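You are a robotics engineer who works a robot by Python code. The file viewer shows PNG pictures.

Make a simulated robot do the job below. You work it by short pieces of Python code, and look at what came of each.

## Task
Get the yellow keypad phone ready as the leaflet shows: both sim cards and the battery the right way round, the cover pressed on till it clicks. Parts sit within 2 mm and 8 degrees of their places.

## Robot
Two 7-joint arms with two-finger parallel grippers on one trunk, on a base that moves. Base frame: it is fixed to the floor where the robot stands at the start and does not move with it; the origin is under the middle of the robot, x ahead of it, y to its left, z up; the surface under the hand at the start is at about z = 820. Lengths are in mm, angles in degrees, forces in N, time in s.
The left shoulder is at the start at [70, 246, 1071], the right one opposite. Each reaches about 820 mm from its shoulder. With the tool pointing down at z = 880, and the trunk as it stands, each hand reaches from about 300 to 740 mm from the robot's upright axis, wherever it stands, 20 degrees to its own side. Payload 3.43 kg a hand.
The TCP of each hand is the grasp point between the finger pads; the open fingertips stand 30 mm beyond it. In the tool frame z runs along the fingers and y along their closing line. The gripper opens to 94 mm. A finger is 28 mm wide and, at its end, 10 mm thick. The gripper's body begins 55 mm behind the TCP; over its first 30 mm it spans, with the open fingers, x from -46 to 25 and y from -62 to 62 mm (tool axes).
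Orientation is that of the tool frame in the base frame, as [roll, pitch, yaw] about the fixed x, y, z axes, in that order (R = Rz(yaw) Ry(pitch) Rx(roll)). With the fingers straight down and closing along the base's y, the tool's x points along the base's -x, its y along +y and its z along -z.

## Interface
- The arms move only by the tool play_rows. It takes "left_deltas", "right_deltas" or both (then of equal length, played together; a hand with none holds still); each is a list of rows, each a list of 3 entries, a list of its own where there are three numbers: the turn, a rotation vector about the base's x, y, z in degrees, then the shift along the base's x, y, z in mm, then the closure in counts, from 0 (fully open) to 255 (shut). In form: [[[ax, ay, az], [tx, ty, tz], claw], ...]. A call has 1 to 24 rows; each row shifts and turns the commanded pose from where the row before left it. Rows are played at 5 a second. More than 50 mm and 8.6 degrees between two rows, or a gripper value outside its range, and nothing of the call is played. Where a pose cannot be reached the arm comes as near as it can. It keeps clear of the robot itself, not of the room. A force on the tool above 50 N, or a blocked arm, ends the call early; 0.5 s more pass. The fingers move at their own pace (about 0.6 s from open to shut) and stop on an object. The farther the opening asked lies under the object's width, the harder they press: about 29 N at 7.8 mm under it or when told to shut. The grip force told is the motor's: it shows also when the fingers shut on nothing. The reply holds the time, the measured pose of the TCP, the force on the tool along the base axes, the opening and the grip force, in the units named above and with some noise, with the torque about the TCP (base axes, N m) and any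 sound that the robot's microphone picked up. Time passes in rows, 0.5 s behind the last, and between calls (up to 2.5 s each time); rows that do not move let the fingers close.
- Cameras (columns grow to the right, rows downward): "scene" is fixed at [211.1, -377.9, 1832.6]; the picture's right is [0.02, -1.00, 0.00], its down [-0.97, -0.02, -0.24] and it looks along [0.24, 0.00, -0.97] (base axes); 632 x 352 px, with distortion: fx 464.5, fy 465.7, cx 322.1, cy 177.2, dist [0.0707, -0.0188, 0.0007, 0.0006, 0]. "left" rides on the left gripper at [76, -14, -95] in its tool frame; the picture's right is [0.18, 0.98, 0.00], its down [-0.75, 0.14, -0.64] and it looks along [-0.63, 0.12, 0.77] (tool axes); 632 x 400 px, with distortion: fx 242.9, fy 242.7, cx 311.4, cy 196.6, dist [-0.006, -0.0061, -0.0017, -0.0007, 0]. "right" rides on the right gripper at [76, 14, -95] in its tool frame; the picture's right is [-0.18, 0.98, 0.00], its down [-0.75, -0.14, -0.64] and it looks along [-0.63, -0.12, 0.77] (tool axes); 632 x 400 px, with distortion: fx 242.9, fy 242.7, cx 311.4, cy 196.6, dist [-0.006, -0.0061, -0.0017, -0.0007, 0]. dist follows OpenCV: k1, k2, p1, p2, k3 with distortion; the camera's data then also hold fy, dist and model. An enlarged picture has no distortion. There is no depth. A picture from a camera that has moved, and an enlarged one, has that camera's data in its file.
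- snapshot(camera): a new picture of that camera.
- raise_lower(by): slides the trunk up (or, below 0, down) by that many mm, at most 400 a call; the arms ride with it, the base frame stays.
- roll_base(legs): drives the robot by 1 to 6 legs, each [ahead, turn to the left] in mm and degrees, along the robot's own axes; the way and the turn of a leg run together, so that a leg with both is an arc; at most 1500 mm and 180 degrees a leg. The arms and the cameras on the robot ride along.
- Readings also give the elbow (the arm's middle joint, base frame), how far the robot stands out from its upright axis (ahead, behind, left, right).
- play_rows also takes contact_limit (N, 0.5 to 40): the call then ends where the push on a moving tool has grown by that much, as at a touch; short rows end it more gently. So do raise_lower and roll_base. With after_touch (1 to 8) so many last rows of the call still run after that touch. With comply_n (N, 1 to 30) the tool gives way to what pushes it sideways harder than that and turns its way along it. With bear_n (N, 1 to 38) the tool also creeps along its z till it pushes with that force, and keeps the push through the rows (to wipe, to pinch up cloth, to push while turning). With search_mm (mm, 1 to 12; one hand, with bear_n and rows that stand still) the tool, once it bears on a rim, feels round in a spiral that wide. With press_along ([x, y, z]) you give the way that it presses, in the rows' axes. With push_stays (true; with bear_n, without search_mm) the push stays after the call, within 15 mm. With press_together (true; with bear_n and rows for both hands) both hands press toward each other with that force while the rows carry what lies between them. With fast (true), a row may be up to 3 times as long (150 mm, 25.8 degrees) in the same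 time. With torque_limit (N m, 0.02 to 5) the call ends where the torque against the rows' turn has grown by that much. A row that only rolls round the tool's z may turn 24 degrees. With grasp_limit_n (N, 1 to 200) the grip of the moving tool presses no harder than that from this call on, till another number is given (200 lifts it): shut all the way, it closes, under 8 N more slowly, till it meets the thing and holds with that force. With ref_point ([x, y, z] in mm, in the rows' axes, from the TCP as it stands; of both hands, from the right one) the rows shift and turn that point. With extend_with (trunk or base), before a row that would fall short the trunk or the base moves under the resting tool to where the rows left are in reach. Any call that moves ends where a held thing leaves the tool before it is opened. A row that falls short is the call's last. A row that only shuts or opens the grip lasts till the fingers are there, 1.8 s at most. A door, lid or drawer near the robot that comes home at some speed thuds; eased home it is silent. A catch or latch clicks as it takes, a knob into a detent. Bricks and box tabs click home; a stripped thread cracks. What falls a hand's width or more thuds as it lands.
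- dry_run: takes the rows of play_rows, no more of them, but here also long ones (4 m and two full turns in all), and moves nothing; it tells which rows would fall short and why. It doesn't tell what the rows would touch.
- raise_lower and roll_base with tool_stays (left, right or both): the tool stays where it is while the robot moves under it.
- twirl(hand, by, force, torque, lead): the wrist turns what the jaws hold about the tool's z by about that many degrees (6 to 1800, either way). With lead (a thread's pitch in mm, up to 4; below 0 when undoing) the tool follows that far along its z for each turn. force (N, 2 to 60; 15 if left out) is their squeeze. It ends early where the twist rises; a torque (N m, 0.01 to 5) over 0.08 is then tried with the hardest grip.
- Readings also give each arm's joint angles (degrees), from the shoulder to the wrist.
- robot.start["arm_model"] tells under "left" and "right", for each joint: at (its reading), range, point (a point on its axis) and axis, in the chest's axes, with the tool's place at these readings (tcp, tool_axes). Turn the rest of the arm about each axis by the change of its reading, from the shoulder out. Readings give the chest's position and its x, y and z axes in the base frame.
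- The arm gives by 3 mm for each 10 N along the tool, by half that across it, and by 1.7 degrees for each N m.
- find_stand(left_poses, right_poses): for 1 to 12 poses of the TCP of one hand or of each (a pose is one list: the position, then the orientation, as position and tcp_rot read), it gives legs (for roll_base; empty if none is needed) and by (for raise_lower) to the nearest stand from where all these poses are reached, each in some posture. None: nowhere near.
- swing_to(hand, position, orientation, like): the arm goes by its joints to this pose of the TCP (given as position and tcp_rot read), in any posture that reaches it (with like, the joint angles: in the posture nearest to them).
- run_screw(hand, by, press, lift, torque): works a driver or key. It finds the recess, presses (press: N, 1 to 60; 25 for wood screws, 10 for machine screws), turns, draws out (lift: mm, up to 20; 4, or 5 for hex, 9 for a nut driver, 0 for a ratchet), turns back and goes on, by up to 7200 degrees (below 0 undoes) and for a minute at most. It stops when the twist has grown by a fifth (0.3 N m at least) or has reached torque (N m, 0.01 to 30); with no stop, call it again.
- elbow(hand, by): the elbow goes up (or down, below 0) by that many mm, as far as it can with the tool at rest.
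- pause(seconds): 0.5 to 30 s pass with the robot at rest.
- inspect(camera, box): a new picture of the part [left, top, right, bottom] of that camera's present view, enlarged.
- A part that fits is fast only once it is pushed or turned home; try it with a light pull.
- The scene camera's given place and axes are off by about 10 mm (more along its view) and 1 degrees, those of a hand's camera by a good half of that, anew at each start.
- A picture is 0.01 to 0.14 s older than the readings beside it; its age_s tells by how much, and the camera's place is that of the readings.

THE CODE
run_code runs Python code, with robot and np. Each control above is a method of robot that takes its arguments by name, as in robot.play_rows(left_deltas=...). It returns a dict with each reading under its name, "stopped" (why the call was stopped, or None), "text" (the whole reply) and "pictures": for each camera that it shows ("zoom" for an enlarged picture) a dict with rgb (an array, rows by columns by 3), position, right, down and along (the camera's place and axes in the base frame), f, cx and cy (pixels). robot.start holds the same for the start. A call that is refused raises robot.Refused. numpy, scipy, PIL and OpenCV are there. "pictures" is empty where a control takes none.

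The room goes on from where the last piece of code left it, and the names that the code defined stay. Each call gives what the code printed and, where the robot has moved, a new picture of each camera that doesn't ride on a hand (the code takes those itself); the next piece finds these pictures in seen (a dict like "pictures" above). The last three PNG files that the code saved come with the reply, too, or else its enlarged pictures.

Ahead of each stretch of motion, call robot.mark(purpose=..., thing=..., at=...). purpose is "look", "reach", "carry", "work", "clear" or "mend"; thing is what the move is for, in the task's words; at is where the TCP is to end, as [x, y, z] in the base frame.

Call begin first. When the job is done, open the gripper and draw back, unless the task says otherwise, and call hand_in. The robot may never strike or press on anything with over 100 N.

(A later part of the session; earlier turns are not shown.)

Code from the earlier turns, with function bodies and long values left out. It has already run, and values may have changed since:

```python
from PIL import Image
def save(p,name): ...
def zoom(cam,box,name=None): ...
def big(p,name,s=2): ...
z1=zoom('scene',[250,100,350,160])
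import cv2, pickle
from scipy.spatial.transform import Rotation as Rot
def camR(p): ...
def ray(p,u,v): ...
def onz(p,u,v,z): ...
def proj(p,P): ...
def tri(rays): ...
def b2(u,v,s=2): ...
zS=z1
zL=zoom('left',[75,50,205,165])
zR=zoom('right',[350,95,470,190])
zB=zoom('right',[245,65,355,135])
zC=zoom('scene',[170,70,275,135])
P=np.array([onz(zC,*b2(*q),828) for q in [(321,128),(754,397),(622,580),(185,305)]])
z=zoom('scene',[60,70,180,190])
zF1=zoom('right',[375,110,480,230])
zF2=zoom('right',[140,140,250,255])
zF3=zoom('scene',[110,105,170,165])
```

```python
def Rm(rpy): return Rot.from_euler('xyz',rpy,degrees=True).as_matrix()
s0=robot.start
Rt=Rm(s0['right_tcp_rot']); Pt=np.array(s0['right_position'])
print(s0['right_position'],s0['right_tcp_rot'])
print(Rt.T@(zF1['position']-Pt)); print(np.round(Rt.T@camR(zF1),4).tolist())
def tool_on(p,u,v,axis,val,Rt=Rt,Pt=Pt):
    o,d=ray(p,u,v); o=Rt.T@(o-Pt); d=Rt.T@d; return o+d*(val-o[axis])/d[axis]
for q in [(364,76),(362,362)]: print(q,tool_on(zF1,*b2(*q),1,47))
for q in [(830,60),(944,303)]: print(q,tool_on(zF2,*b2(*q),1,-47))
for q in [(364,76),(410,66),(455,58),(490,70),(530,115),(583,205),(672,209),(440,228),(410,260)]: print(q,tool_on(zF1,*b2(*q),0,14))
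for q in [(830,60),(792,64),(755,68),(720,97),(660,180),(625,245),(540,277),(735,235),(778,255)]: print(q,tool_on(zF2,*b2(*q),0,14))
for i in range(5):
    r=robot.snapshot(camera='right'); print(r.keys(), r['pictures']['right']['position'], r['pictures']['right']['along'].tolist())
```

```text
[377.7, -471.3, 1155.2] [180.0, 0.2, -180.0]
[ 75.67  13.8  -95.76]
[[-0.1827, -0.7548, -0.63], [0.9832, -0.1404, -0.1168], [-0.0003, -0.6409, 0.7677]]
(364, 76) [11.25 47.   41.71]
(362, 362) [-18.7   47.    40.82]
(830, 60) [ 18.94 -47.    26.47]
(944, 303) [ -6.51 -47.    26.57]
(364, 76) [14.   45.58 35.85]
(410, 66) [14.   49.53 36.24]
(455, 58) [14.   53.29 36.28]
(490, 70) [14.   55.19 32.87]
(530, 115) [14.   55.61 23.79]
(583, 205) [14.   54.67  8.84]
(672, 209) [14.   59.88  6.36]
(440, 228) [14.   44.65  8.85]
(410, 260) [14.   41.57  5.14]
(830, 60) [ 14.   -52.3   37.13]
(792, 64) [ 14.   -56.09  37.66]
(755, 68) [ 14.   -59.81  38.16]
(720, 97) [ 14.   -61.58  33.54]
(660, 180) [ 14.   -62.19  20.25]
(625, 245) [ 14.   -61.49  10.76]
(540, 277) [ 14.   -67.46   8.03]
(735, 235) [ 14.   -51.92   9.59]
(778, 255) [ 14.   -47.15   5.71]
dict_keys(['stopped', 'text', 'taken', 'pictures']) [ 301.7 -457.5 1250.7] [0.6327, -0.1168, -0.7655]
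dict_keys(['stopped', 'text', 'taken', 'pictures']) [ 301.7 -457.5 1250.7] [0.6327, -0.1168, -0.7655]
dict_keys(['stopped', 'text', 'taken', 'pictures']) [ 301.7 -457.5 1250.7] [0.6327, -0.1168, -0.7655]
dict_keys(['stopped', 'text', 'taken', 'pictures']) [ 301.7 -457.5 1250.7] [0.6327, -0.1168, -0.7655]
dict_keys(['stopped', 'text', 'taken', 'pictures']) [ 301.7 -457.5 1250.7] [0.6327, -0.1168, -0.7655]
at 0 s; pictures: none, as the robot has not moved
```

```python
import time
F0={'scene':(464.5,322.1,177.2,632,352),'left':(242.9,311.4,196.6,632,400),'right':(242.9,311.4,196.6,632,400)}
def hires(cam,box,k=6.0):
    f0,cx0,cy0,W,H=F0[cam]; tw,th=W/k,H/k
    l,t,r_,b=max(box[0],0),max(box[1],0),min(box[2],W),min(box[3],H)
    nx=max(1,int(np.ceil((r_-l-4)/(tw-4)))); ny=max(1,int(np.ceil((b-t-4)/(th-4))))
    xs=np.linspace(l,r_-tw,nx) if nx>1 else [np.clip((l+r_-tw)/2,0,W-tw)]
    ys=np.linspace(t,b-th,ny) if ny>1 else [np.clip((t+b-th)/2,0,H-th)]
    tiles=[zoom(cam,[x,y,min(x+tw,W),min(y+th,H)]) for y in ys for x in xs]
    f=f0*k
    x0=min((0-q['cx'])/q['f'] for q in tiles); x1=max((q['rgb'].shape[1]-1-q['cx'])/q['f'] for q in tiles)
    y0=min((0-q['cy'])/q['f'] for q in tiles); y1=max((q['rgb'].shape[0]-1-q['cy'])/q['f'] for q in tiles)
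    cx,cy=-x0*f,-y0*f; w,h=int((x1-x0)*f)+1,int((y1-y0)*f)+1
    acc=np.zeros((h,w,3),np.float32); wt=np.zeros((h,w),np.float32)
    for q in tiles:
        s=f/q['f']; M=np.array([[s,0,cx-s*q['cx']],[0,s,cy-s*q['cy']]])
        hh,ww=q['rgb'].shape[:2]
        m=np.minimum.outer(np.minimum(np.arange(hh),np.arange(hh)[::-1]),np.minimum(np.arange(ww),np.arange(ww)[::-1])).astype(np.float32).clip(0,20)+.01
        m=cv2.warpAffine(m,M,(w,h)); acc+=cv2.warpAffine(q['rgb'].astype(np.float32),M,(w,h),flags=cv2.INTER_CUBIC,borderMode=cv2.BORDER_REPLICATE)*m[...,None]; wt+=m
    o={k_:tiles[0][k_] for k_ in ('position','right','down','along')}
    o.update(rgb=(acc/np.maximum(wt,1e-6)[...,None]).clip(0,255).astype(np.uint8),f=f,cx=cx,cy=cy,cam=cam,n=len(tiles),spread=np.ptp([q['position'] for q in tiles],axis=0))
    return o
t=time.time()
HS=hires('scene',[165,35,425,215]); HL=hires('left',[0,20,320,230]); HR0=hires('right',[170,50,580,235])
print(time.time()-t,HS['n'],HL['n'],HR0['n'],HS['rgb'].shape,HR0['spread'])
save(HS,'a.png');save(HL,'b.png');save(HR0,'c.png')
```

```text
33.31411671638489 12 16 15 (1072, 1555, 3) [0. 0. 0.]
at 0 s; pictures: a.png
```

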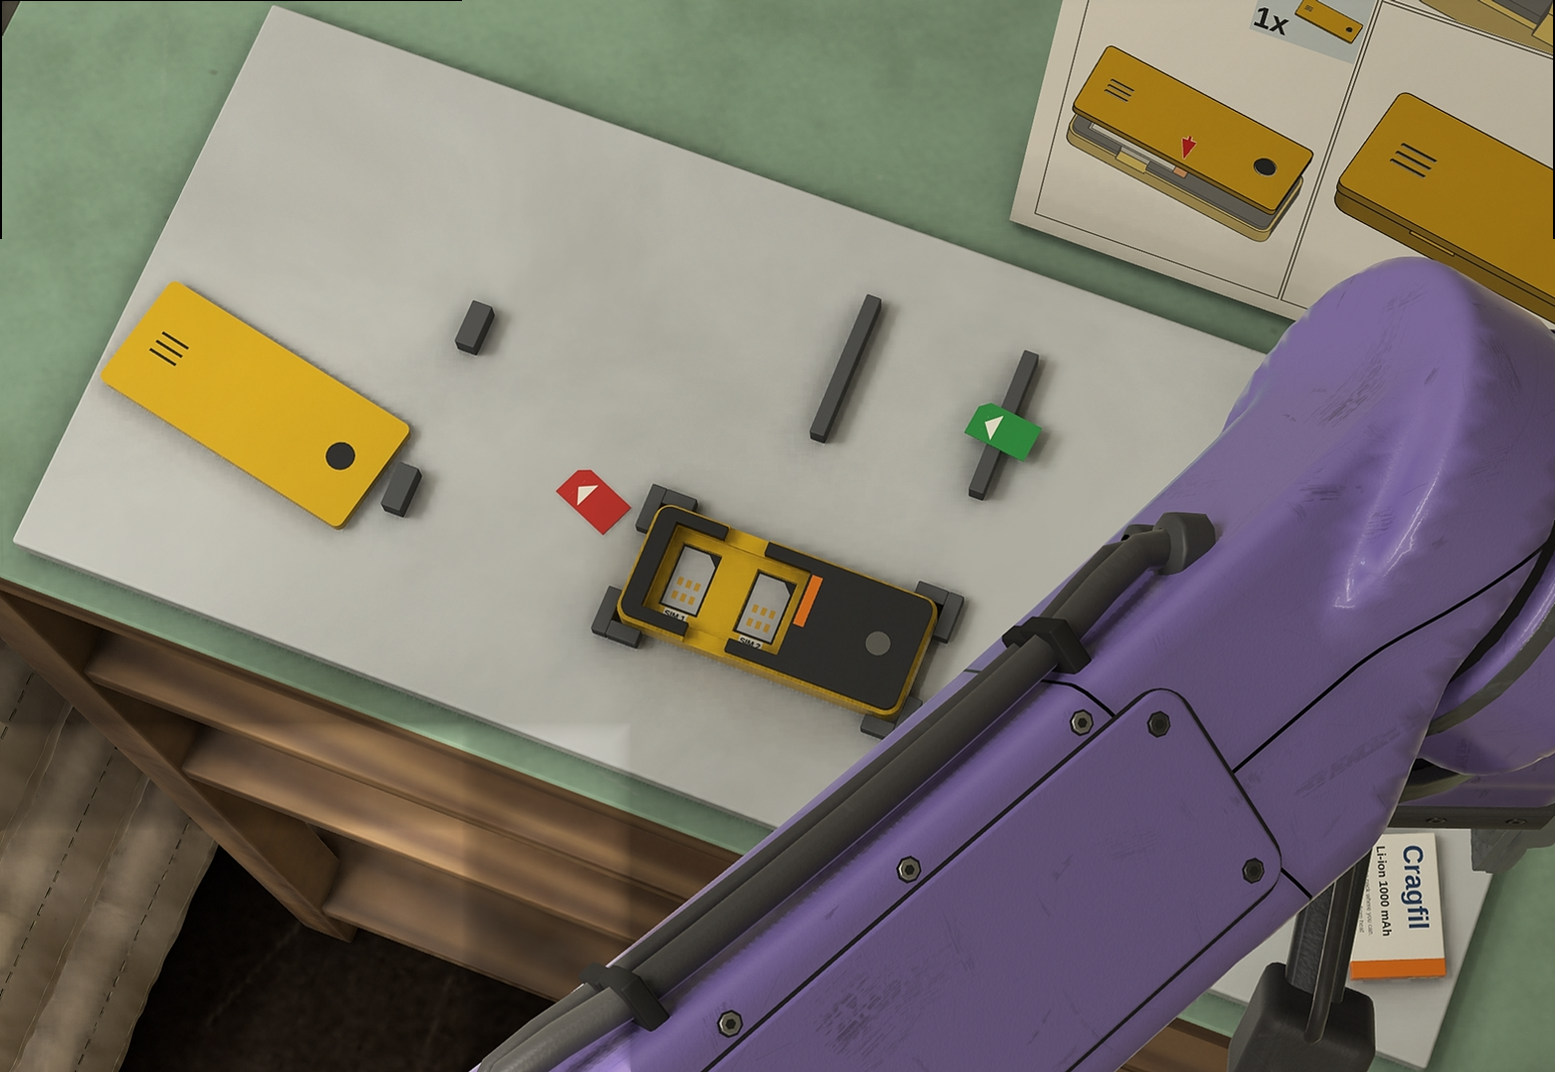

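```python
def ortho(p,c,size,res,ang=0.,):
    # image up = direction ang ; right = ang-90
    a=np.radians(ang); up=np.array([np.cos(a),np.sin(a),0]); rt=np.array([np.sin(a),-np.cos(a),0])
    w,h=int(round(size[0]/res)),int(round(size[1]/res))
    U,V=np.meshgrid((np.arange(w)-(w-1)/2)*res,-(np.arange(h)-(h-1)/2)*res)
    P=np.array(c,float)+U[...,None]*rt+V[...,None]*up
    uv=proj(p,P.reshape(-1,3)).reshape(h,w,2).astype(np.float32)
    return cv2.remap(p['rgb'],uv[...,0],uv[...,1],cv2.INTER_CUBIC),P
def sv(im,name): Image.fromarray(np.ascontiguousarray(im)).save(name)
def show(p,name,w=1400):
    im=p['rgb'] if isinstance(p,dict) else p
    s=min(1,w/im.shape[1],1000/im.shape[0]); sv(cv2.resize(im,None,fx=s,fy=s,interpolation=cv2.INTER_AREA),name); return s
for p,n in ((HS,'a.png'),(HL,'b.png'),(HR0,'c.png')):
    im,PP=ortho(p,[545,-300,826],(640,260),0.45,-20); sv(im,n)
```

```text
at 0 s; pictures: a.png, b.png, c.png
```

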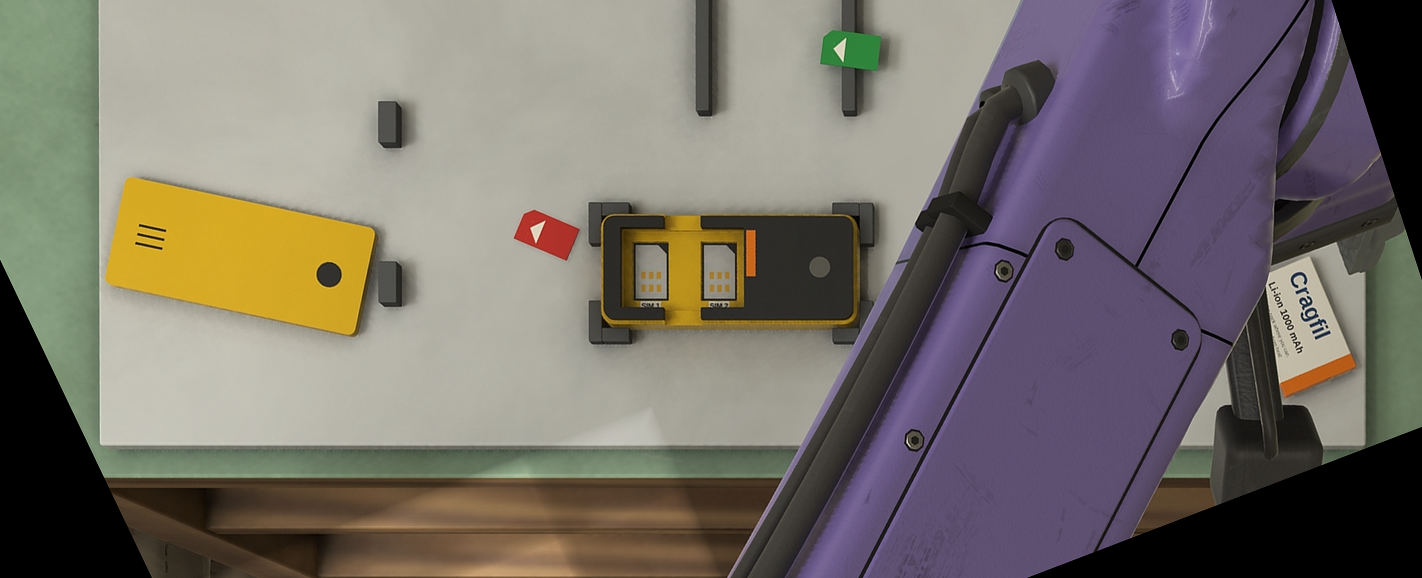

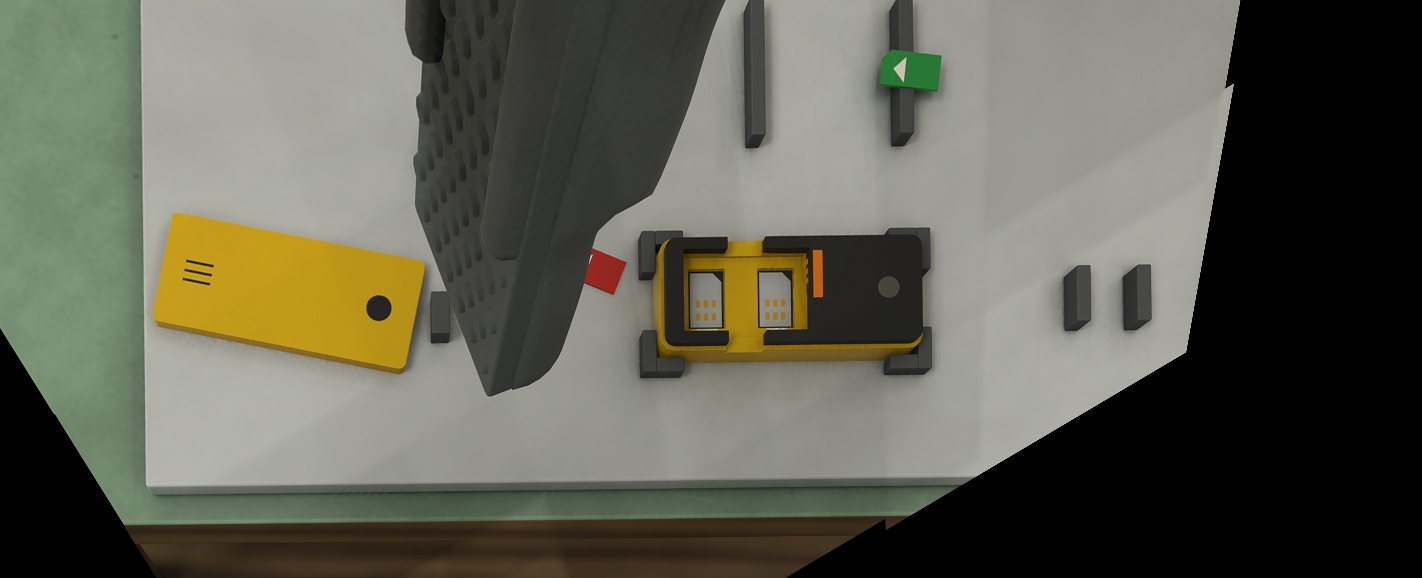

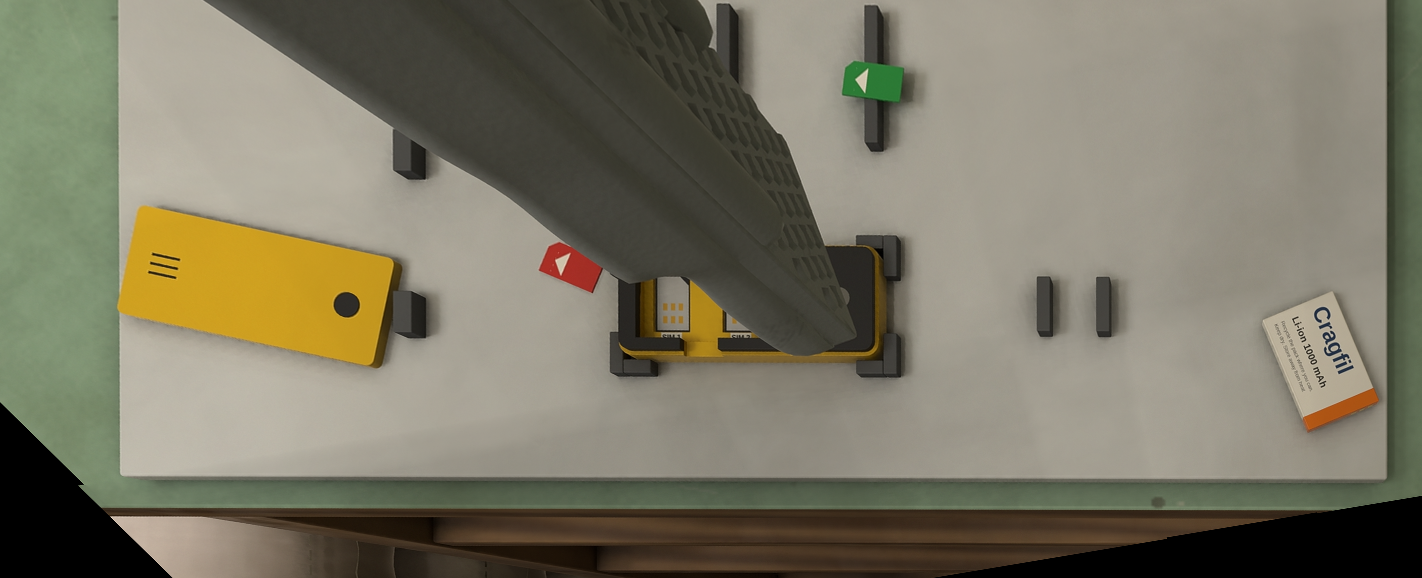

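```python
R0=np.diag([-1.,1,-1])
def Rz(a): return Rot.from_euler('z',a,degrees=True).as_matrix()
def Rpsi(a): return Rz(a)@R0
def cl(w): return float(np.clip(round((94-w)/94*255),0,255))
st={'p':np.array(s0['right_position'],float),'R':R0.copy(),'c':0.}
def mkrows(wps,step=35.,astep=7.,ease=True,n=None,p0=None,Rs=None,c0=None):
    # wps: list of (pos,R,claw); smooth polyline
    P=[st['p'] if p0 is None else p0]+[np.array(w[0],float) for w in wps]; RR=[st['R'] if Rs is None else Rs]+[w[1] for w in wps]; C=[st['c'] if c0 is None else c0]+[w[2] for w in wps]
    rv=[Rot.from_matrix(RR[i+1]@RR[i].T).as_rotvec(degrees=True) for i in range(len(wps))]
    L=np.array([max(np.linalg.norm(P[i+1]-P[i])/step,np.linalg.norm(rv[i])/astep,1e-3) for i in range(len(wps))]); S=np.r_[0,np.cumsum(L)]
    if n is None: n=int(np.ceil(S[-1]*(1.3 if ease else 1)))+(1 if ease else 0)
    t=np.linspace(0,1,n+1)
    if ease: t=0.5*t+0.5*(3*t**2-2*t**3)
    def at(s):
        i=min(np.searchsorted(S,s,side='right')-1,len(wps)-1); f=(s-S[i])/L[i]
        return P[i]+f*(P[i+1]-P[i]),Rot.from_rotvec(f*rv[i],degrees=True).as_matrix()@RR[i],C[i]+f*(C[i+1]-C[i])
    Q=[at(x*S[-1]) for x in t]
    return [[Rot.from_matrix(Q[i+1][1]@Q[i][1].T).as_rotvec(degrees=True).tolist(),(Q[i+1][0]-Q[i][0]).tolist(),int(round(Q[i+1][2]))] for i in range(n)]
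LOG=[]
def play(rows,**kw):
    r=robot.play_rows(right_deltas=rows,**kw)
    for a,t,c in rows:
        st['p']=st['p']+np.array(t); st['R']=Rot.from_rotvec(a,degrees=True).as_matrix()@st['R']; st['c']=c
    LOG.append((dict(st),r)); rep(r); return r
def rep(r):
    print('stopped:',r['stopped'],'| t',r['time_s'],'cmd',st['p'],'pos',r['right_position'],'rot',r['right_tcp_rot'],'F',r['right_wrist_force'],'T',r['right_torque'],'w',r['right_width'],'g',r['right_gripper_force'],{k:v for k,v in r.items() if k not in s0})
def go(p,R,c,**kw):
    mk={k:kw.pop(k) for k in ('step','astep','ease','n') if k in kw}
    return play(mkrows([(p,R,c)],**mk),**kw)
seq=[([574,-246,900],48),([574,-246,855],48),([574,-246,890],48),([542,-286,865],-20),([600,-402,900],63),([600,-402,860],63),([531,-314,865],-20),([420,-546,900],-88),([420,-546,855],-88),([537,-300,865],-20),([612,-112,900],-122+180),([612,-112,855],58),([530,-320,865],70)]
def dry(seq):
    p=st['p'];R=st['R'];rows=[]
    for q,a in seq:
        Rn=Rpsi(a) if np.isscalar(a) else a
        rows.append([Rot.from_matrix(Rn@R.T).as_rotvec(degrees=True).tolist(),(np.array(q)-p).tolist(),0]);p=np.array(q,float);R=Rn
    print(robot.dry_run(right_deltas=rows)['text'])
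dry(seq[:7]+[([420,-546,900],2),([420,-546,855],2),([537,-300,865],70),([612,-112,900],58),([612,-112,855],58),([530,-320,865],70)])
robot.mark(purpose='reach',thing='red sim card',at=[574,-246,856])
r=go([535,-290,985],Rpsi(30),cl(70))
print(r['text'])
r=robot.snapshot(camera='right'); big(r['pictures']['right'],'a.png')
```

```text
right hand would fall short: row 11 (row 11: the arm would meet the other arm; short by 19.0 mm and 1.0 degrees; another posture of the arm reaches the last pose; with extend_with the robot looks for a place from which the rows are in reach)
stopped: None | t 3.0 cmd [ 535. -290.  985.] pos [534.8, -289.7, 987.1] rot [-179.9, 0.0, -149.8] F [-0.2, 0.5, -0.1] T [0.01, -0.01, 0.06] w 69.8 g 0.0 {"right joints allow a turn about the tool's z of": [30.0, -210.0]}
time_s: 3.0
left_position: [420.0, -53.8, 1137.7]
left_tcp_rot: [-180.0, 0.0, -179.9]
left_wrist_force: [0.2, 0.4, 0.3]
left_torque: [0.01, -0.04, 0.01]
left_width: 94.0
left_gripper_force: 0.0
left_joint angles: [160.7, -8.5, 44.9, 76.1, 23.7, -101.6, 77.3]
left_elbow: [183.9, 182.7, 1330.2]
right_position: [534.8, -289.7, 987.1]
right_tcp_rot: [-179.9, 0.0, -149.8]
right_wrist_force: [-0.2, 0.5, -0.1]
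right_torque: [0.01, -0.01, 0.06]
right_width: 69.8
right_gripper_force: 0.0
right_joint angles: [149.5, -12.7, -18.3, 91.7, 43.1, -74.6, -29.7]
right_elbow: [240.7, -192.4, 1304.3]
right joints allow a turn about the tool's z of: [30.0, -210.0]
trunk travel left (down, up): [-651.0, 189.0]
robot x, y, heading: [-0.4, -3.7, 0.2]
stands out: [582.0, 272.0, 309.0, 345.0]
chest position: [-0.1, -1.3, 1071.2]
chest axes: [[1.0, 0.0, 0.0], [0.0, 1.0, 0.0002], [0.0, -0.0002, 1.0]]
at 3 s; pictures: scene, a.png
```

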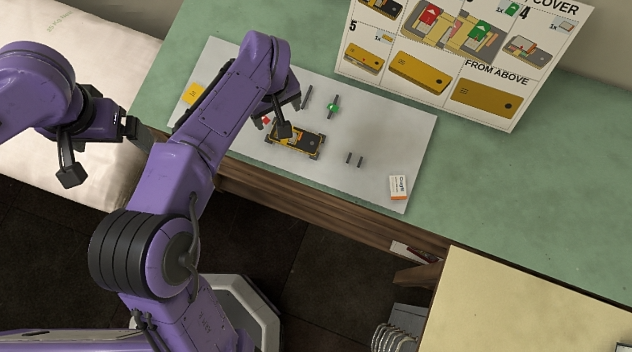

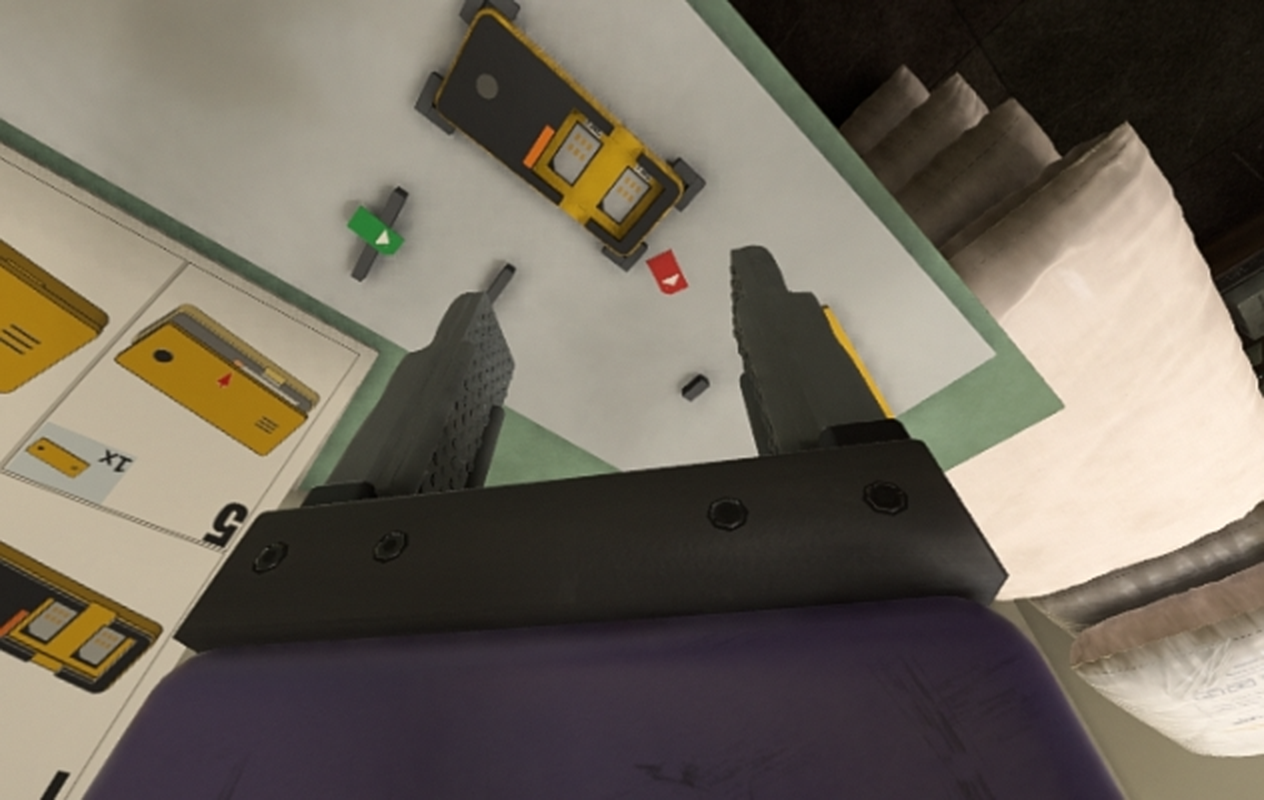

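```python
r=robot.snapshot(camera='right'); print(r['pictures']['right']['position'])
HR1=hires('right',[165,0,400,195]); print(HR1['spread'],HR1['position'],HR1['n'])
HS1=hires('scene',[290,120,425,215])
# nominal mount from start
Rt0=np.array(s0['arm_model']['right']['tool_axes']).T; Rt0=np.array(s0['chest axes']).T@Rt0
def orth(M): u,_,v=np.linalg.svd(M); return u@v
Rt0=orth(Rt0)
Mn=orth(Rt0.T@camR(HR0)); tn=np.array([76.,14,-95]); print(np.round(Mn,4).tolist())
def tcp_of(p):
    R=orth(camR(p))@Mn.T; return np.array(p['position'])-R@tn,R
for p in (HR0,HR1):
    P_,R_=tcp_of(p); print(P_,Rot.from_matrix(R_).as_euler('xyz',degrees=True))
print(show(HR1,'a.png'))
im,PP=ortho(HR1,[535,-300,832],(140,90),0.1,-20); sv(im,'b.png')
```

```text
[ 462.5 -317.1 1081.5]
[0. 0. 0.] [ 462.5 -317.1 1081.5] 12
[[-0.1833, -0.7531, -0.6318], [0.9831, -0.1411, -0.117], [-0.001, -0.6425, 0.7662]]
[ 377.81 -471.48 1155.79] [-179.98    0.06 -179.96]
[ 535.28 -291.44  986.42] [-179.87   -0.09 -149.97]
0.847457627118644
at 3 s; pictures: a.png, b.png
```

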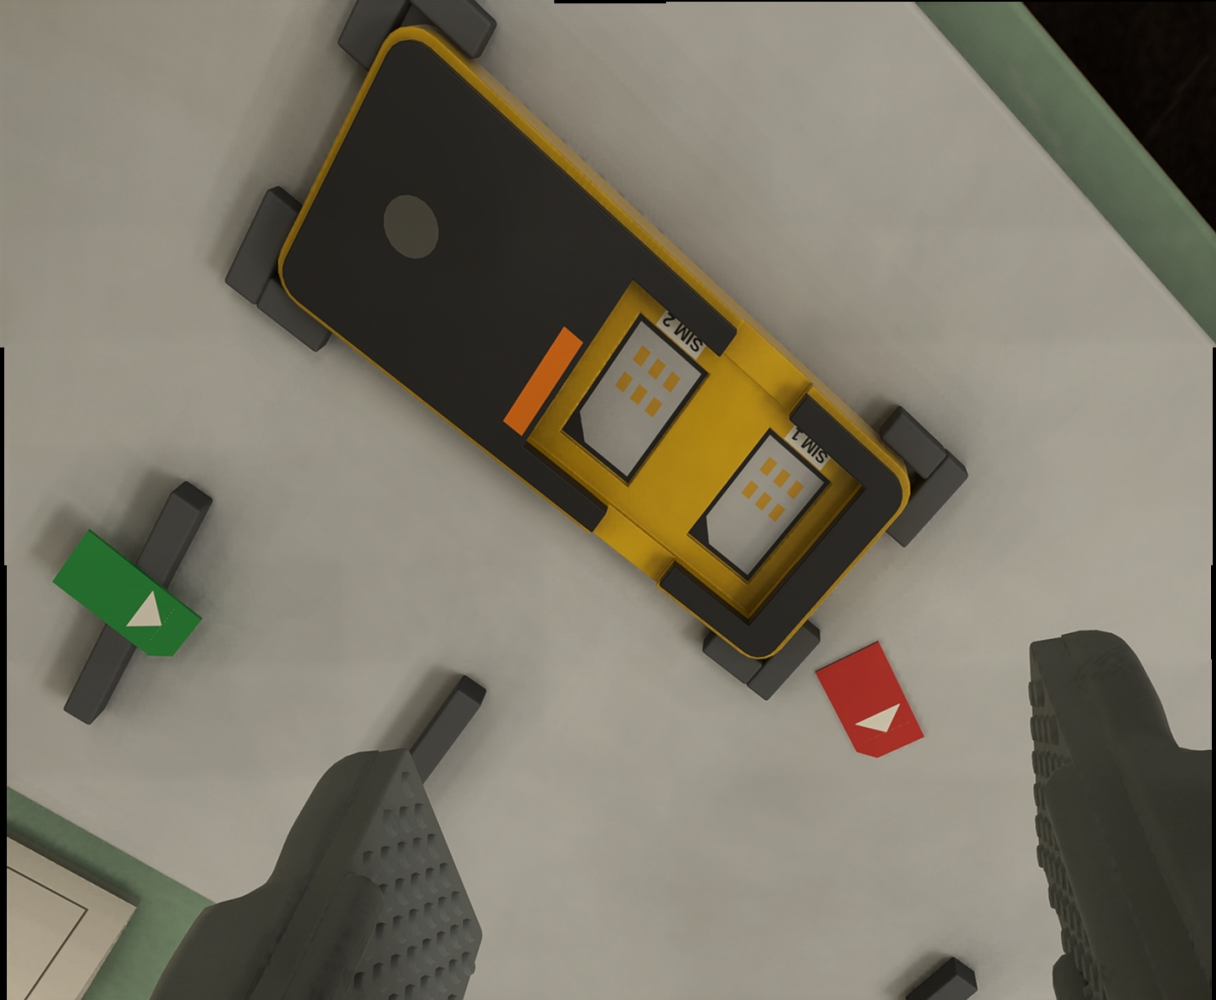

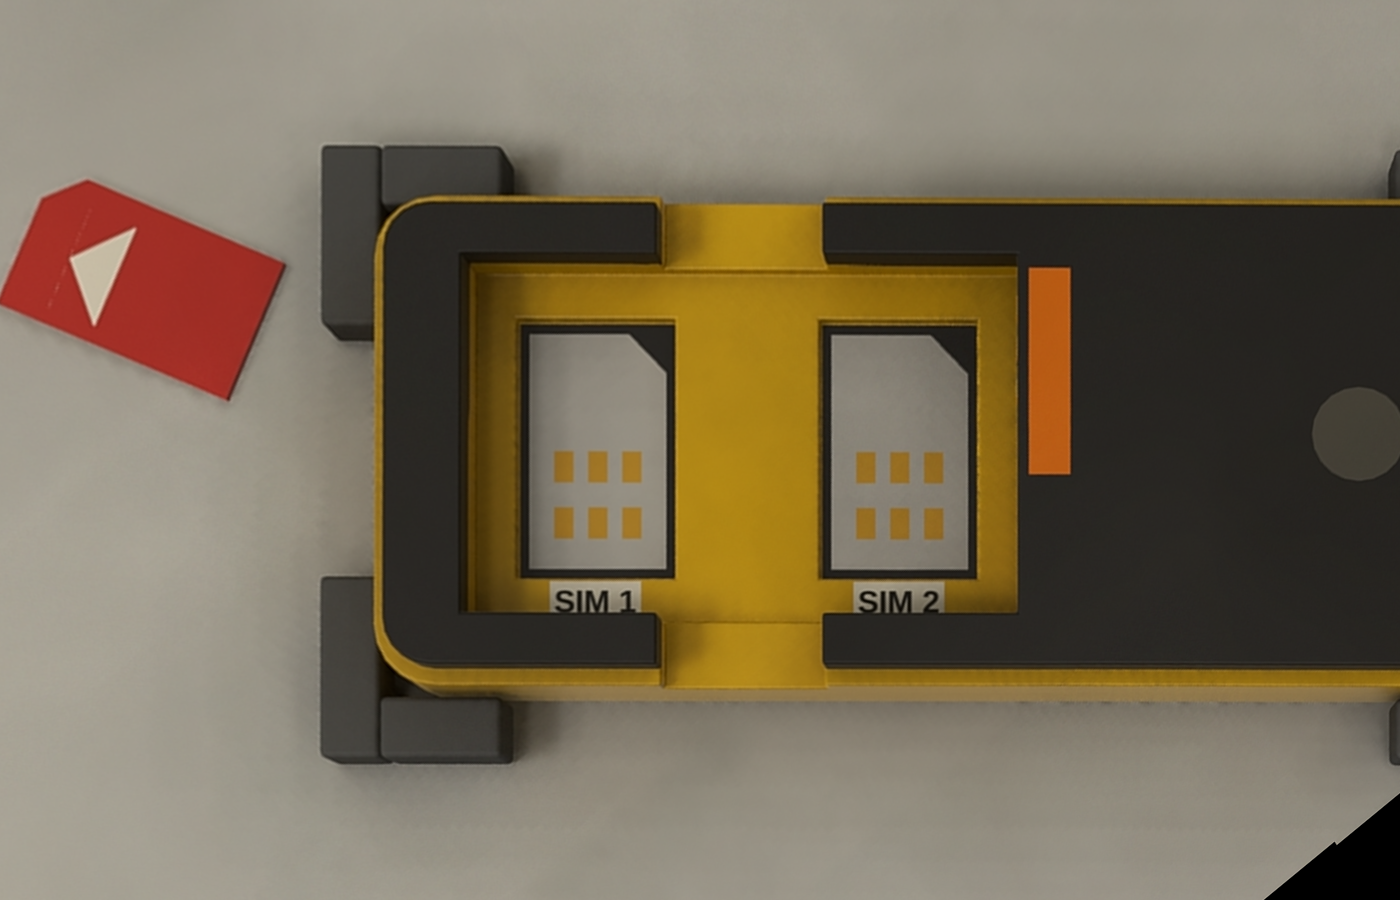

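```python
from scipy.optimize import least_squares
from scipy import ndimage as ndi
def blob(p,c,rad,res=0.05,ang=-20):
    im,P=ortho(p,c,(2*rad,2*rad),res,ang); im=im.astype(np.float32); h=im.shape[0]; m=h//2
    fg=np.median(im[m-3:m+4,m-3:m+4].reshape(-1,3),0)
    d=np.linalg.norm(cv2.GaussianBlur(im,(0,0),1.5)-fg,axis=2)
    lab,_=ndi.label(d<28); 
    if lab[m,m]==0: return None
    M=lab==lab[m,m]
    for it in range(3):
        ring=ndi.binary_dilation(M,iterations=14)&~ndi.binary_dilation(M,iterations=8)
        core=ndi.binary_erosion(M,iterations=5); core=core if core.sum()>10 else M
        if ring.sum()==0: return None
        fg=np.median(im[core],0); bg=np.median(im[ring],0)
        al=((cv2.GaussianBlur(im,(0,0),1)-bg)@(fg-bg))/((fg-bg)@(fg-bg)+1e-6)
        lab,_=ndi.label(al>.5); k=np.bincount(lab[M]); k[0]=0; M=ndi.binary_fill_holes(lab==k.argmax())
    if M[0].any() or M[-1].any() or M[:,0].any() or M[:,-1].any(): return None
    C=P[M].mean(0); return proj(p,C)[0],M.sum()*res*res,C
def o2w(u,v,c=(545,-300,826),res=.45,w=1422,h=578,ang=-20):
    a=np.radians(ang); return np.array(c,float)+(u-(w-1)/2)*res*np.array([np.sin(a),-np.cos(a),0])-(v-(h-1)/2)*res*np.array([np.cos(a),np.sin(a),0])
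RAD={'rt':9,'gt':9,'lens':8,'or':14,'cl':9,'cg':9}
V={'S':HS,'L':HL,'R0':HR0,'R1':HR1}; OBS={k:{} for k in V}
G={'S':{'rt':(538,231),'gt':(841,49),'lens':(819,267),'or':(751,253),'cl':(329,274),'cg':(150.5,236.5)},
   'L':{'gt':(901,69),'lens':(888,286),'or':(818,273),'cl':(379,308),'cg':(198,272)},
   'R0':{'rt':(564,264),'gt':(863,80),'cl':(346,304),'cg':(164,265.5)}}
for k in G:
    for n,q in G[k].items():
        b=blob(V[k],o2w(*q),RAD[n]); print(k,n,None if b is None else (b[1].round(1),b[2]))
        if b: OBS[k][n]=b[0]
for n,q in {'rt':(881,718),'gt':(146,613),'lens':(411,226),'or':(543,381)}.items():
    b=blob(HR1,onz(HR1,q[0]/.84746,q[1]/.84746,830),RAD[n]); print('R1',n,b[1:]); OBS['R1'][n]=b[0]
def contacts(k,s,c,sp=3.4,sv_=5.6):
    for i in range(3):
        for j in range(2):
            b=blob(V[k],c+Rz(-20)@np.array([(j-.5)*sv_,-(i-1)*sp,0]),3.2)
            if b and 4<b[1]<8.5: OBS[k][f'c{s}{i}{j}']=b[0]
            else: print('miss',k,s,i,j,b and b[1])
contacts('S',1,o2w(651,281.5));contacts('S',2,o2w(719,281.5));contacts('L',1,o2w(706,310));contacts('L',2,o2w(775.5,309.5));contacts('R0',1,o2w(673,313))
contacts('R1',1,o2w(597,495,(535,-300,832),.1,1400,900));contacts('R1',2,o2w(899,495,(535,-300,832),.1,1400,900))
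print({k:len(v) for k,v in OBS.items()})
def crop(p,u,v,r=60,s=5):
    im=cv2.getRectSubPix(p['rgb'],(2*r+1,2*r+1),(float(u),float(v))); im=np.clip((im/255.)**0.7*255,0,255).astype(np.uint8)
    return cv2.resize(im,None,fx=s,fy=s,interpolation=cv2.INTER_CUBIC)
def conv(a,b,u,v): return ((u-a['cx'])/a['f']*b['f']+b['cx'],(v-a['cy'])/a['f']*b['f']+b['cy'])
FC=[(HR0,conv(zF1,HR0,*b2(364,76))),(HR0,conv(zF1,HR0,*b2(362,362))),(HR0,conv(zF2,HR0,*b2(830,60))),(HR0,conv(zF2,HR0,*b2(944,303))),(HR1,(1030/.84746,641/.84746)),(HR1,(409/.84746,749/.84746)),(HR1,(483/.84746,935/.84746)),(HR1,(1040/.84746,830/.84746))]
ims=[]
for p,(u,v) in FC:
    im=crop(p,u,v,35,5); cv2.drawMarker(im,(177,177),(255,0,0),cv2.MARKER_CROSS,12,1); ims.append(im); print(u,v)
sv(np.vstack([np.hstack(ims[:4]),np.hstack(ims[4:])]),'a.png')
```

```text
S rt (np.float64(30.2), array([ 596.37, -235.5 ,  826.  ]))
S gt (np.float64(30.4), array([ 626.24, -391.84,  826.  ]))
S lens (np.float64(69.9), array([ 537.51, -349.36,  826.  ]))
S or (np.float64(88.3), array([ 554.  , -322.37,  826.  ]))
S cl (np.float64(101.5), array([ 609.83, -140.73,  826.  ]))
S cg (np.float64(13.0), array([653.2 , -71.09, 826.  ]))
L gt (np.float64(31.7), array([ 608.62, -414.25,  826.  ]))
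L lens (np.float64(73.4), array([ 518.49, -375.52,  826.  ]))
L or (np.float64(92.4), array([ 535.03, -347.6 ,  826.  ]))
L cl (np.float64(103.4), array([ 588.01, -156.63,  826.  ]))
L cg (np.float64(13.1), array([630.87, -85.67, 826.  ]))
R0 rt (np.float64(31.0), array([ 578.9, -241.1,  826. ]))
R0 gt (np.float64(31.2), array([ 609.81, -396.33,  826.  ]))
R0 cl (np.float64(106.2), array([ 594.37, -143.54,  826.  ]))
R0 cg (np.float64(13.7), array([638.95, -72.24, 826.  ]))
R1 rt (np.float64(28.245), array([ 573.23, -249.22,  830.  ]))
R1 gt (np.float64(29.077500000000004), array([ 602.32, -403.78,  830.  ]))
R1 lens (np.float64(69.39500000000001), array([ 514.39, -362.83,  830.  ]))
R1 or (np.float64(88.23000000000002), array([ 531.01, -335.7 ,  830.  ]))
{'S': 18, 'L': 17, 'R0': 10, 'R1': 16}
1310.2403451946623 448.74220048609453
1308.4094406720492 710.5615472197628
328.45611773745543 613.2785508729983
428.386106911039 826.2872120061633
1215.3965968895286 756.3778821419301
482.61864866778376 883.8175253109291
569.9384041724683 1103.29691076865
1227.1965638496213 979.3972576876785
at 3 s; pictures: a.png
```

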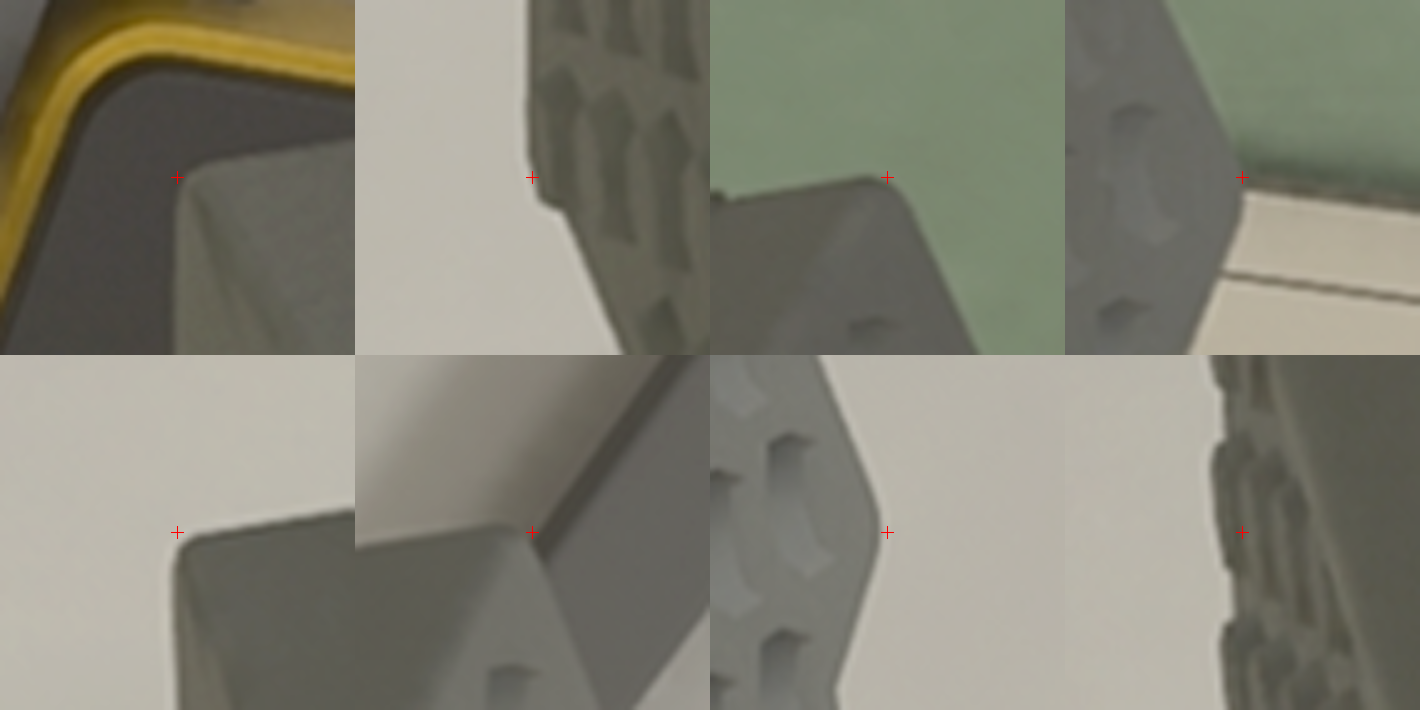

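```python
adj=[(-.6,-1.8),(-.8,0),(.2,-1.8),(1.6,.6),(-1.2,1.6),(-1.6,-2.8),(0,-1.4)]
meta=[(1,1,94,1.5),(-1,1,94,4),(1,-1,94,1.5),(-1,-1,94,2),(1,1,69.9,1.5),(1,-1,69.9,1.5),(-1,-1,69.9,2)]
FO=[(np.array([(q[0]+a[0]-p['cx'])/p['f'],(q[1]+a[1]-p['cy'])/p['f']]),)+m for (p,q),a,m in zip(FC,adj,meta)]
SIG={}
for k,n,q in [('S','m1',(100,444)),('S','m2',(1365,445)),('L','m1',(146,486)),('R0','m1',(120,475)),('R0','m2',(1387,478)),('S','b1',(1310,257)),('R0','b1',(1333,292)),('S','b2',(1354,365)),('R0','b2',(1378,399))]:
    OBS[k][n]=proj(V[k],o2w(*q))[0]; SIG[n]=2.0
PTS={}
def zgroup(n):
    if n[0]=='c' and n[1] in '12': return 'con'
    return {'lens':'top','or':'top','cl':'cov','cg':'cov','m1':'mat','m2':'mat'}.get(n)
CAL={'m':np.zeros(6),'f':np.array([14.,.5,30.])}; DV={}
def mount(m=None):
    m=CAL['m'] if m is None else m
    return tn+m[:3],Rot.from_rotvec(m[3:],degrees=True).as_matrix()@Mn
def campose(p,d,m=None):
    if p['cam']=='right':
        P,R=tcp_of(p); P=P+d[:3]; R=Rot.from_rotvec(d[3:],degrees=True).as_matrix()@R; t,M=mount(m); return P+R@t,R@M
    return p['position']+d[:3],Rot.from_rotvec(d[3:],degrees=True).as_matrix()@orth(camR(p))
def fixed(p,d=np.zeros(6)):
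    o,R=campose(p,d); q=dict(p); q.update(position=o,right=R[:,0],down=R[:,1],along=R[:,2]); return q
def C(k): return fixed(V[k],DV.get(k,np.zeros(6)))
EXTRA=[]
def BA(verbose=True):
    names=sorted({n for k in OBS for n in OBS[k] if sum(n in OBS[j] for j in OBS)>1}); ks=list(OBS)
    for n in names:
        if n not in PTS: k=[k for k in OBS if n in OBS[k]][-1]; PTS[n]=onz(C(k),*OBS[k][n],828)
    x0=np.r_[CAL['m'],CAL['f'],np.concatenate([DV.get(k,np.zeros(6)) for k in ks]),np.concatenate([PTS[n] for n in names])]
    idx={k:[names.index(n) for n in OBS[k] if n in names] for k in ks}; ob={k:np.array([OBS[k][names[i]] for i in idx[k]]) for k in ks}; sg={k:np.array([SIG.get(names[i],.3) for i in idx[k]])[:,None] for k in ks}
    def un(x): return x[:6],x[6:9],x[9:9+6*len(ks)].reshape(-1,6),x[9+6*len(ks):].reshape(-1,3)
    def res(x,det=False):
        m,f,D,X=un(x); out={'m':m/np.r_[[5]*3,[.6]*3],'f':(f-[14,.5,30])/[.7,.7,.3]}
        for k,d in zip(ks,D):
            p=V[k]; o,R=campose(p,d,m); q=(X[idx[k]]-o)@R
            out['o'+k]=((q[:,:2]/q[:,2:]*p['f']+[p['cx'],p['cy']]-ob[k])/sg[k]).ravel()
            out['d'+k]=d/{'right':np.r_[[.6]*3,[.12]*3],'left':np.r_[[5]*3,[.6]*3],'scene':np.r_[10,10,20,1,1,1]}[p['cam']]
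        t,M=mount(m); e=[]
        for uv,sx,sy,w,s in FO:
            q=(np.array([sx*f[0],sy*(w/2+f[1]),f[2]])-t)@M; e+=list((q[:2]/q[2]-uv)*1457/s)
        out['fing']=np.array(e); e=[]
        for g in ('con','top','cov','mat'):
            z=np.array([X[i,2] for i,n in enumerate(names) if zgroup(n)==g]); e+=list((z-z.mean())/.04)
        out['z']=np.array(e)
        for i,fn in enumerate(EXTRA): out['x%d'%i]=np.atleast_1d(fn(m,f,dict(zip(ks,D)),dict(zip(names,X))))
        return out if det else np.concatenate(list(out.values()))
    s=least_squares(res,x0,loss='soft_l1',f_scale=2.5,x_scale='jac'); m,f,D,X=un(s.x)
    sd=np.sqrt(np.diag(np.linalg.inv(s.jac.T@s.jac)))
    CAL['m'],CAL['f']=m,f; DV.update(zip(ks,D)); PTS.update(zip(names,X))
    if verbose:
        print('mount',m,'sd',sd[:6],'finger',f,sd[6:9]); print({k:round(float(np.sqrt(np.mean(v**2))),2) for k,v in res(s.x,True).items()})
        for k in ks: print(k,DV[k])
        for i,n in enumerate(names):
            if n[0]!='c' or n in('cl','cg','c110','c210'): print(n,PTS[n],un(sd)[3][i])
BA()
```

```text
mount [-2.59  4.83 -3.96  0.94  0.3  -0.01] sd [0.77 0.5  1.14 0.16 0.19 0.1 ] finger [13.74  0.72 29.99] [0.15 0.36 0.3 ]
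{'m': 0.87, 'f': 0.28, 'oS': 0.13, 'dS': 0.48, 'oL': 0.14, 'dL': 0.79, 'oR0': 0.12, 'dR0': 0.29, 'oR1': 0.1, 'dR1': 0.33, 'fing': 0.7, 'z': 0.04}
S [-7.5  -6.37 -9.55 -0.17  0.42  0.02]
L [ 6.01  1.17 -5.18 -0.07 -0.21 -0.62]
R0 [ 0.08 -0.38 -0.17 -0.01  0.02 -0.01]
R1 [-0.13  0.38  0.25 -0.01 -0.01 -0.01]
b1 [ 446.05 -563.68  836.68] [2.71 2.08 8.22]
b2 [ 393.49 -564.69  842.49] [ 2.48  2.72 10.79]
c110 [ 531.95 -286.38  837.04] [1.15 0.79 1.82]
c210 [ 521.71 -314.61  837.04] [1.12 0.73 1.82]
cg [628.18 -87.36 835.98] [1.52 1.54 1.88]
cl [ 586.01 -155.32  835.99] [1.35 1.24 1.87]
gt [ 600.55 -400.58  840.52] [1.34 0.71 1.87]
lens [ 513.07 -359.36  844.49] [1.09 0.65 1.8 ]
m1 [552.   -33.19 830.26] [1.47 1.82 2.14]
m2 [ 361.16 -559.57  830.26] [1.13 1.05 2.14]
or [ 528.97 -333.2   844.49] [1.13 0.69 1.8 ]
rt [ 574.41 -247.32  832.28] [1.31 0.97 1.91]
at 3 s; pictures: none, as the robot has not moved
```

```python
def grid(im,res,step=5):
    im=im.copy(); h,w=im.shape[:2]; ov=im.copy()
    for i in range(-40,41):
        x=int(round((w-1)/2+i*step/res)); y=int(round((h-1)/2-i*step/res))
        cv2.line(ov,(x,0),(x,h),(0,255,255),1); cv2.line(ov,(0,y),(w,y),(0,255,255),1)
    im=cv2.addWeighted(im,.75,ov,.25,0)
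    for i in range(-40,41):
        x=int(round((w-1)/2+i*step/res)); y=int(round((h-1)/2-i*step/res))
        cv2.putText(im,str(i*step),(x+1,10),0,.35,(0,0,255),1); cv2.putText(im,str(i*step),(0,y-1),0,.35,(0,0,255),1)
    return im
def bright(im,g=.65): return np.clip((im/255.)**g*255,0,255).astype(np.uint8)
ims=[]
for z in (832,836.5):
    ims.append(np.hstack([grid(bright(ortho(C(k),[568,-262,z],(60,46),.125,-20)[0]),.125) for k in ('S','L','R1')]))
sv(np.vstack(ims),'a.png')
c=(PTS['c110']+PTS['c210'])/2+Rz(-20)@[7,0,0]
sv(np.vstack([bright(ortho(C(k),c,(80,55),.1,-20)[0]) for k in ('L','R1')]),'b.png')
sv(bright(ortho(C('R1'),[573,-251,832],(40,32),.04,-20)[0]),'c.png')
```

```text
at 3 s; pictures: a.png, b.png, c.png
```

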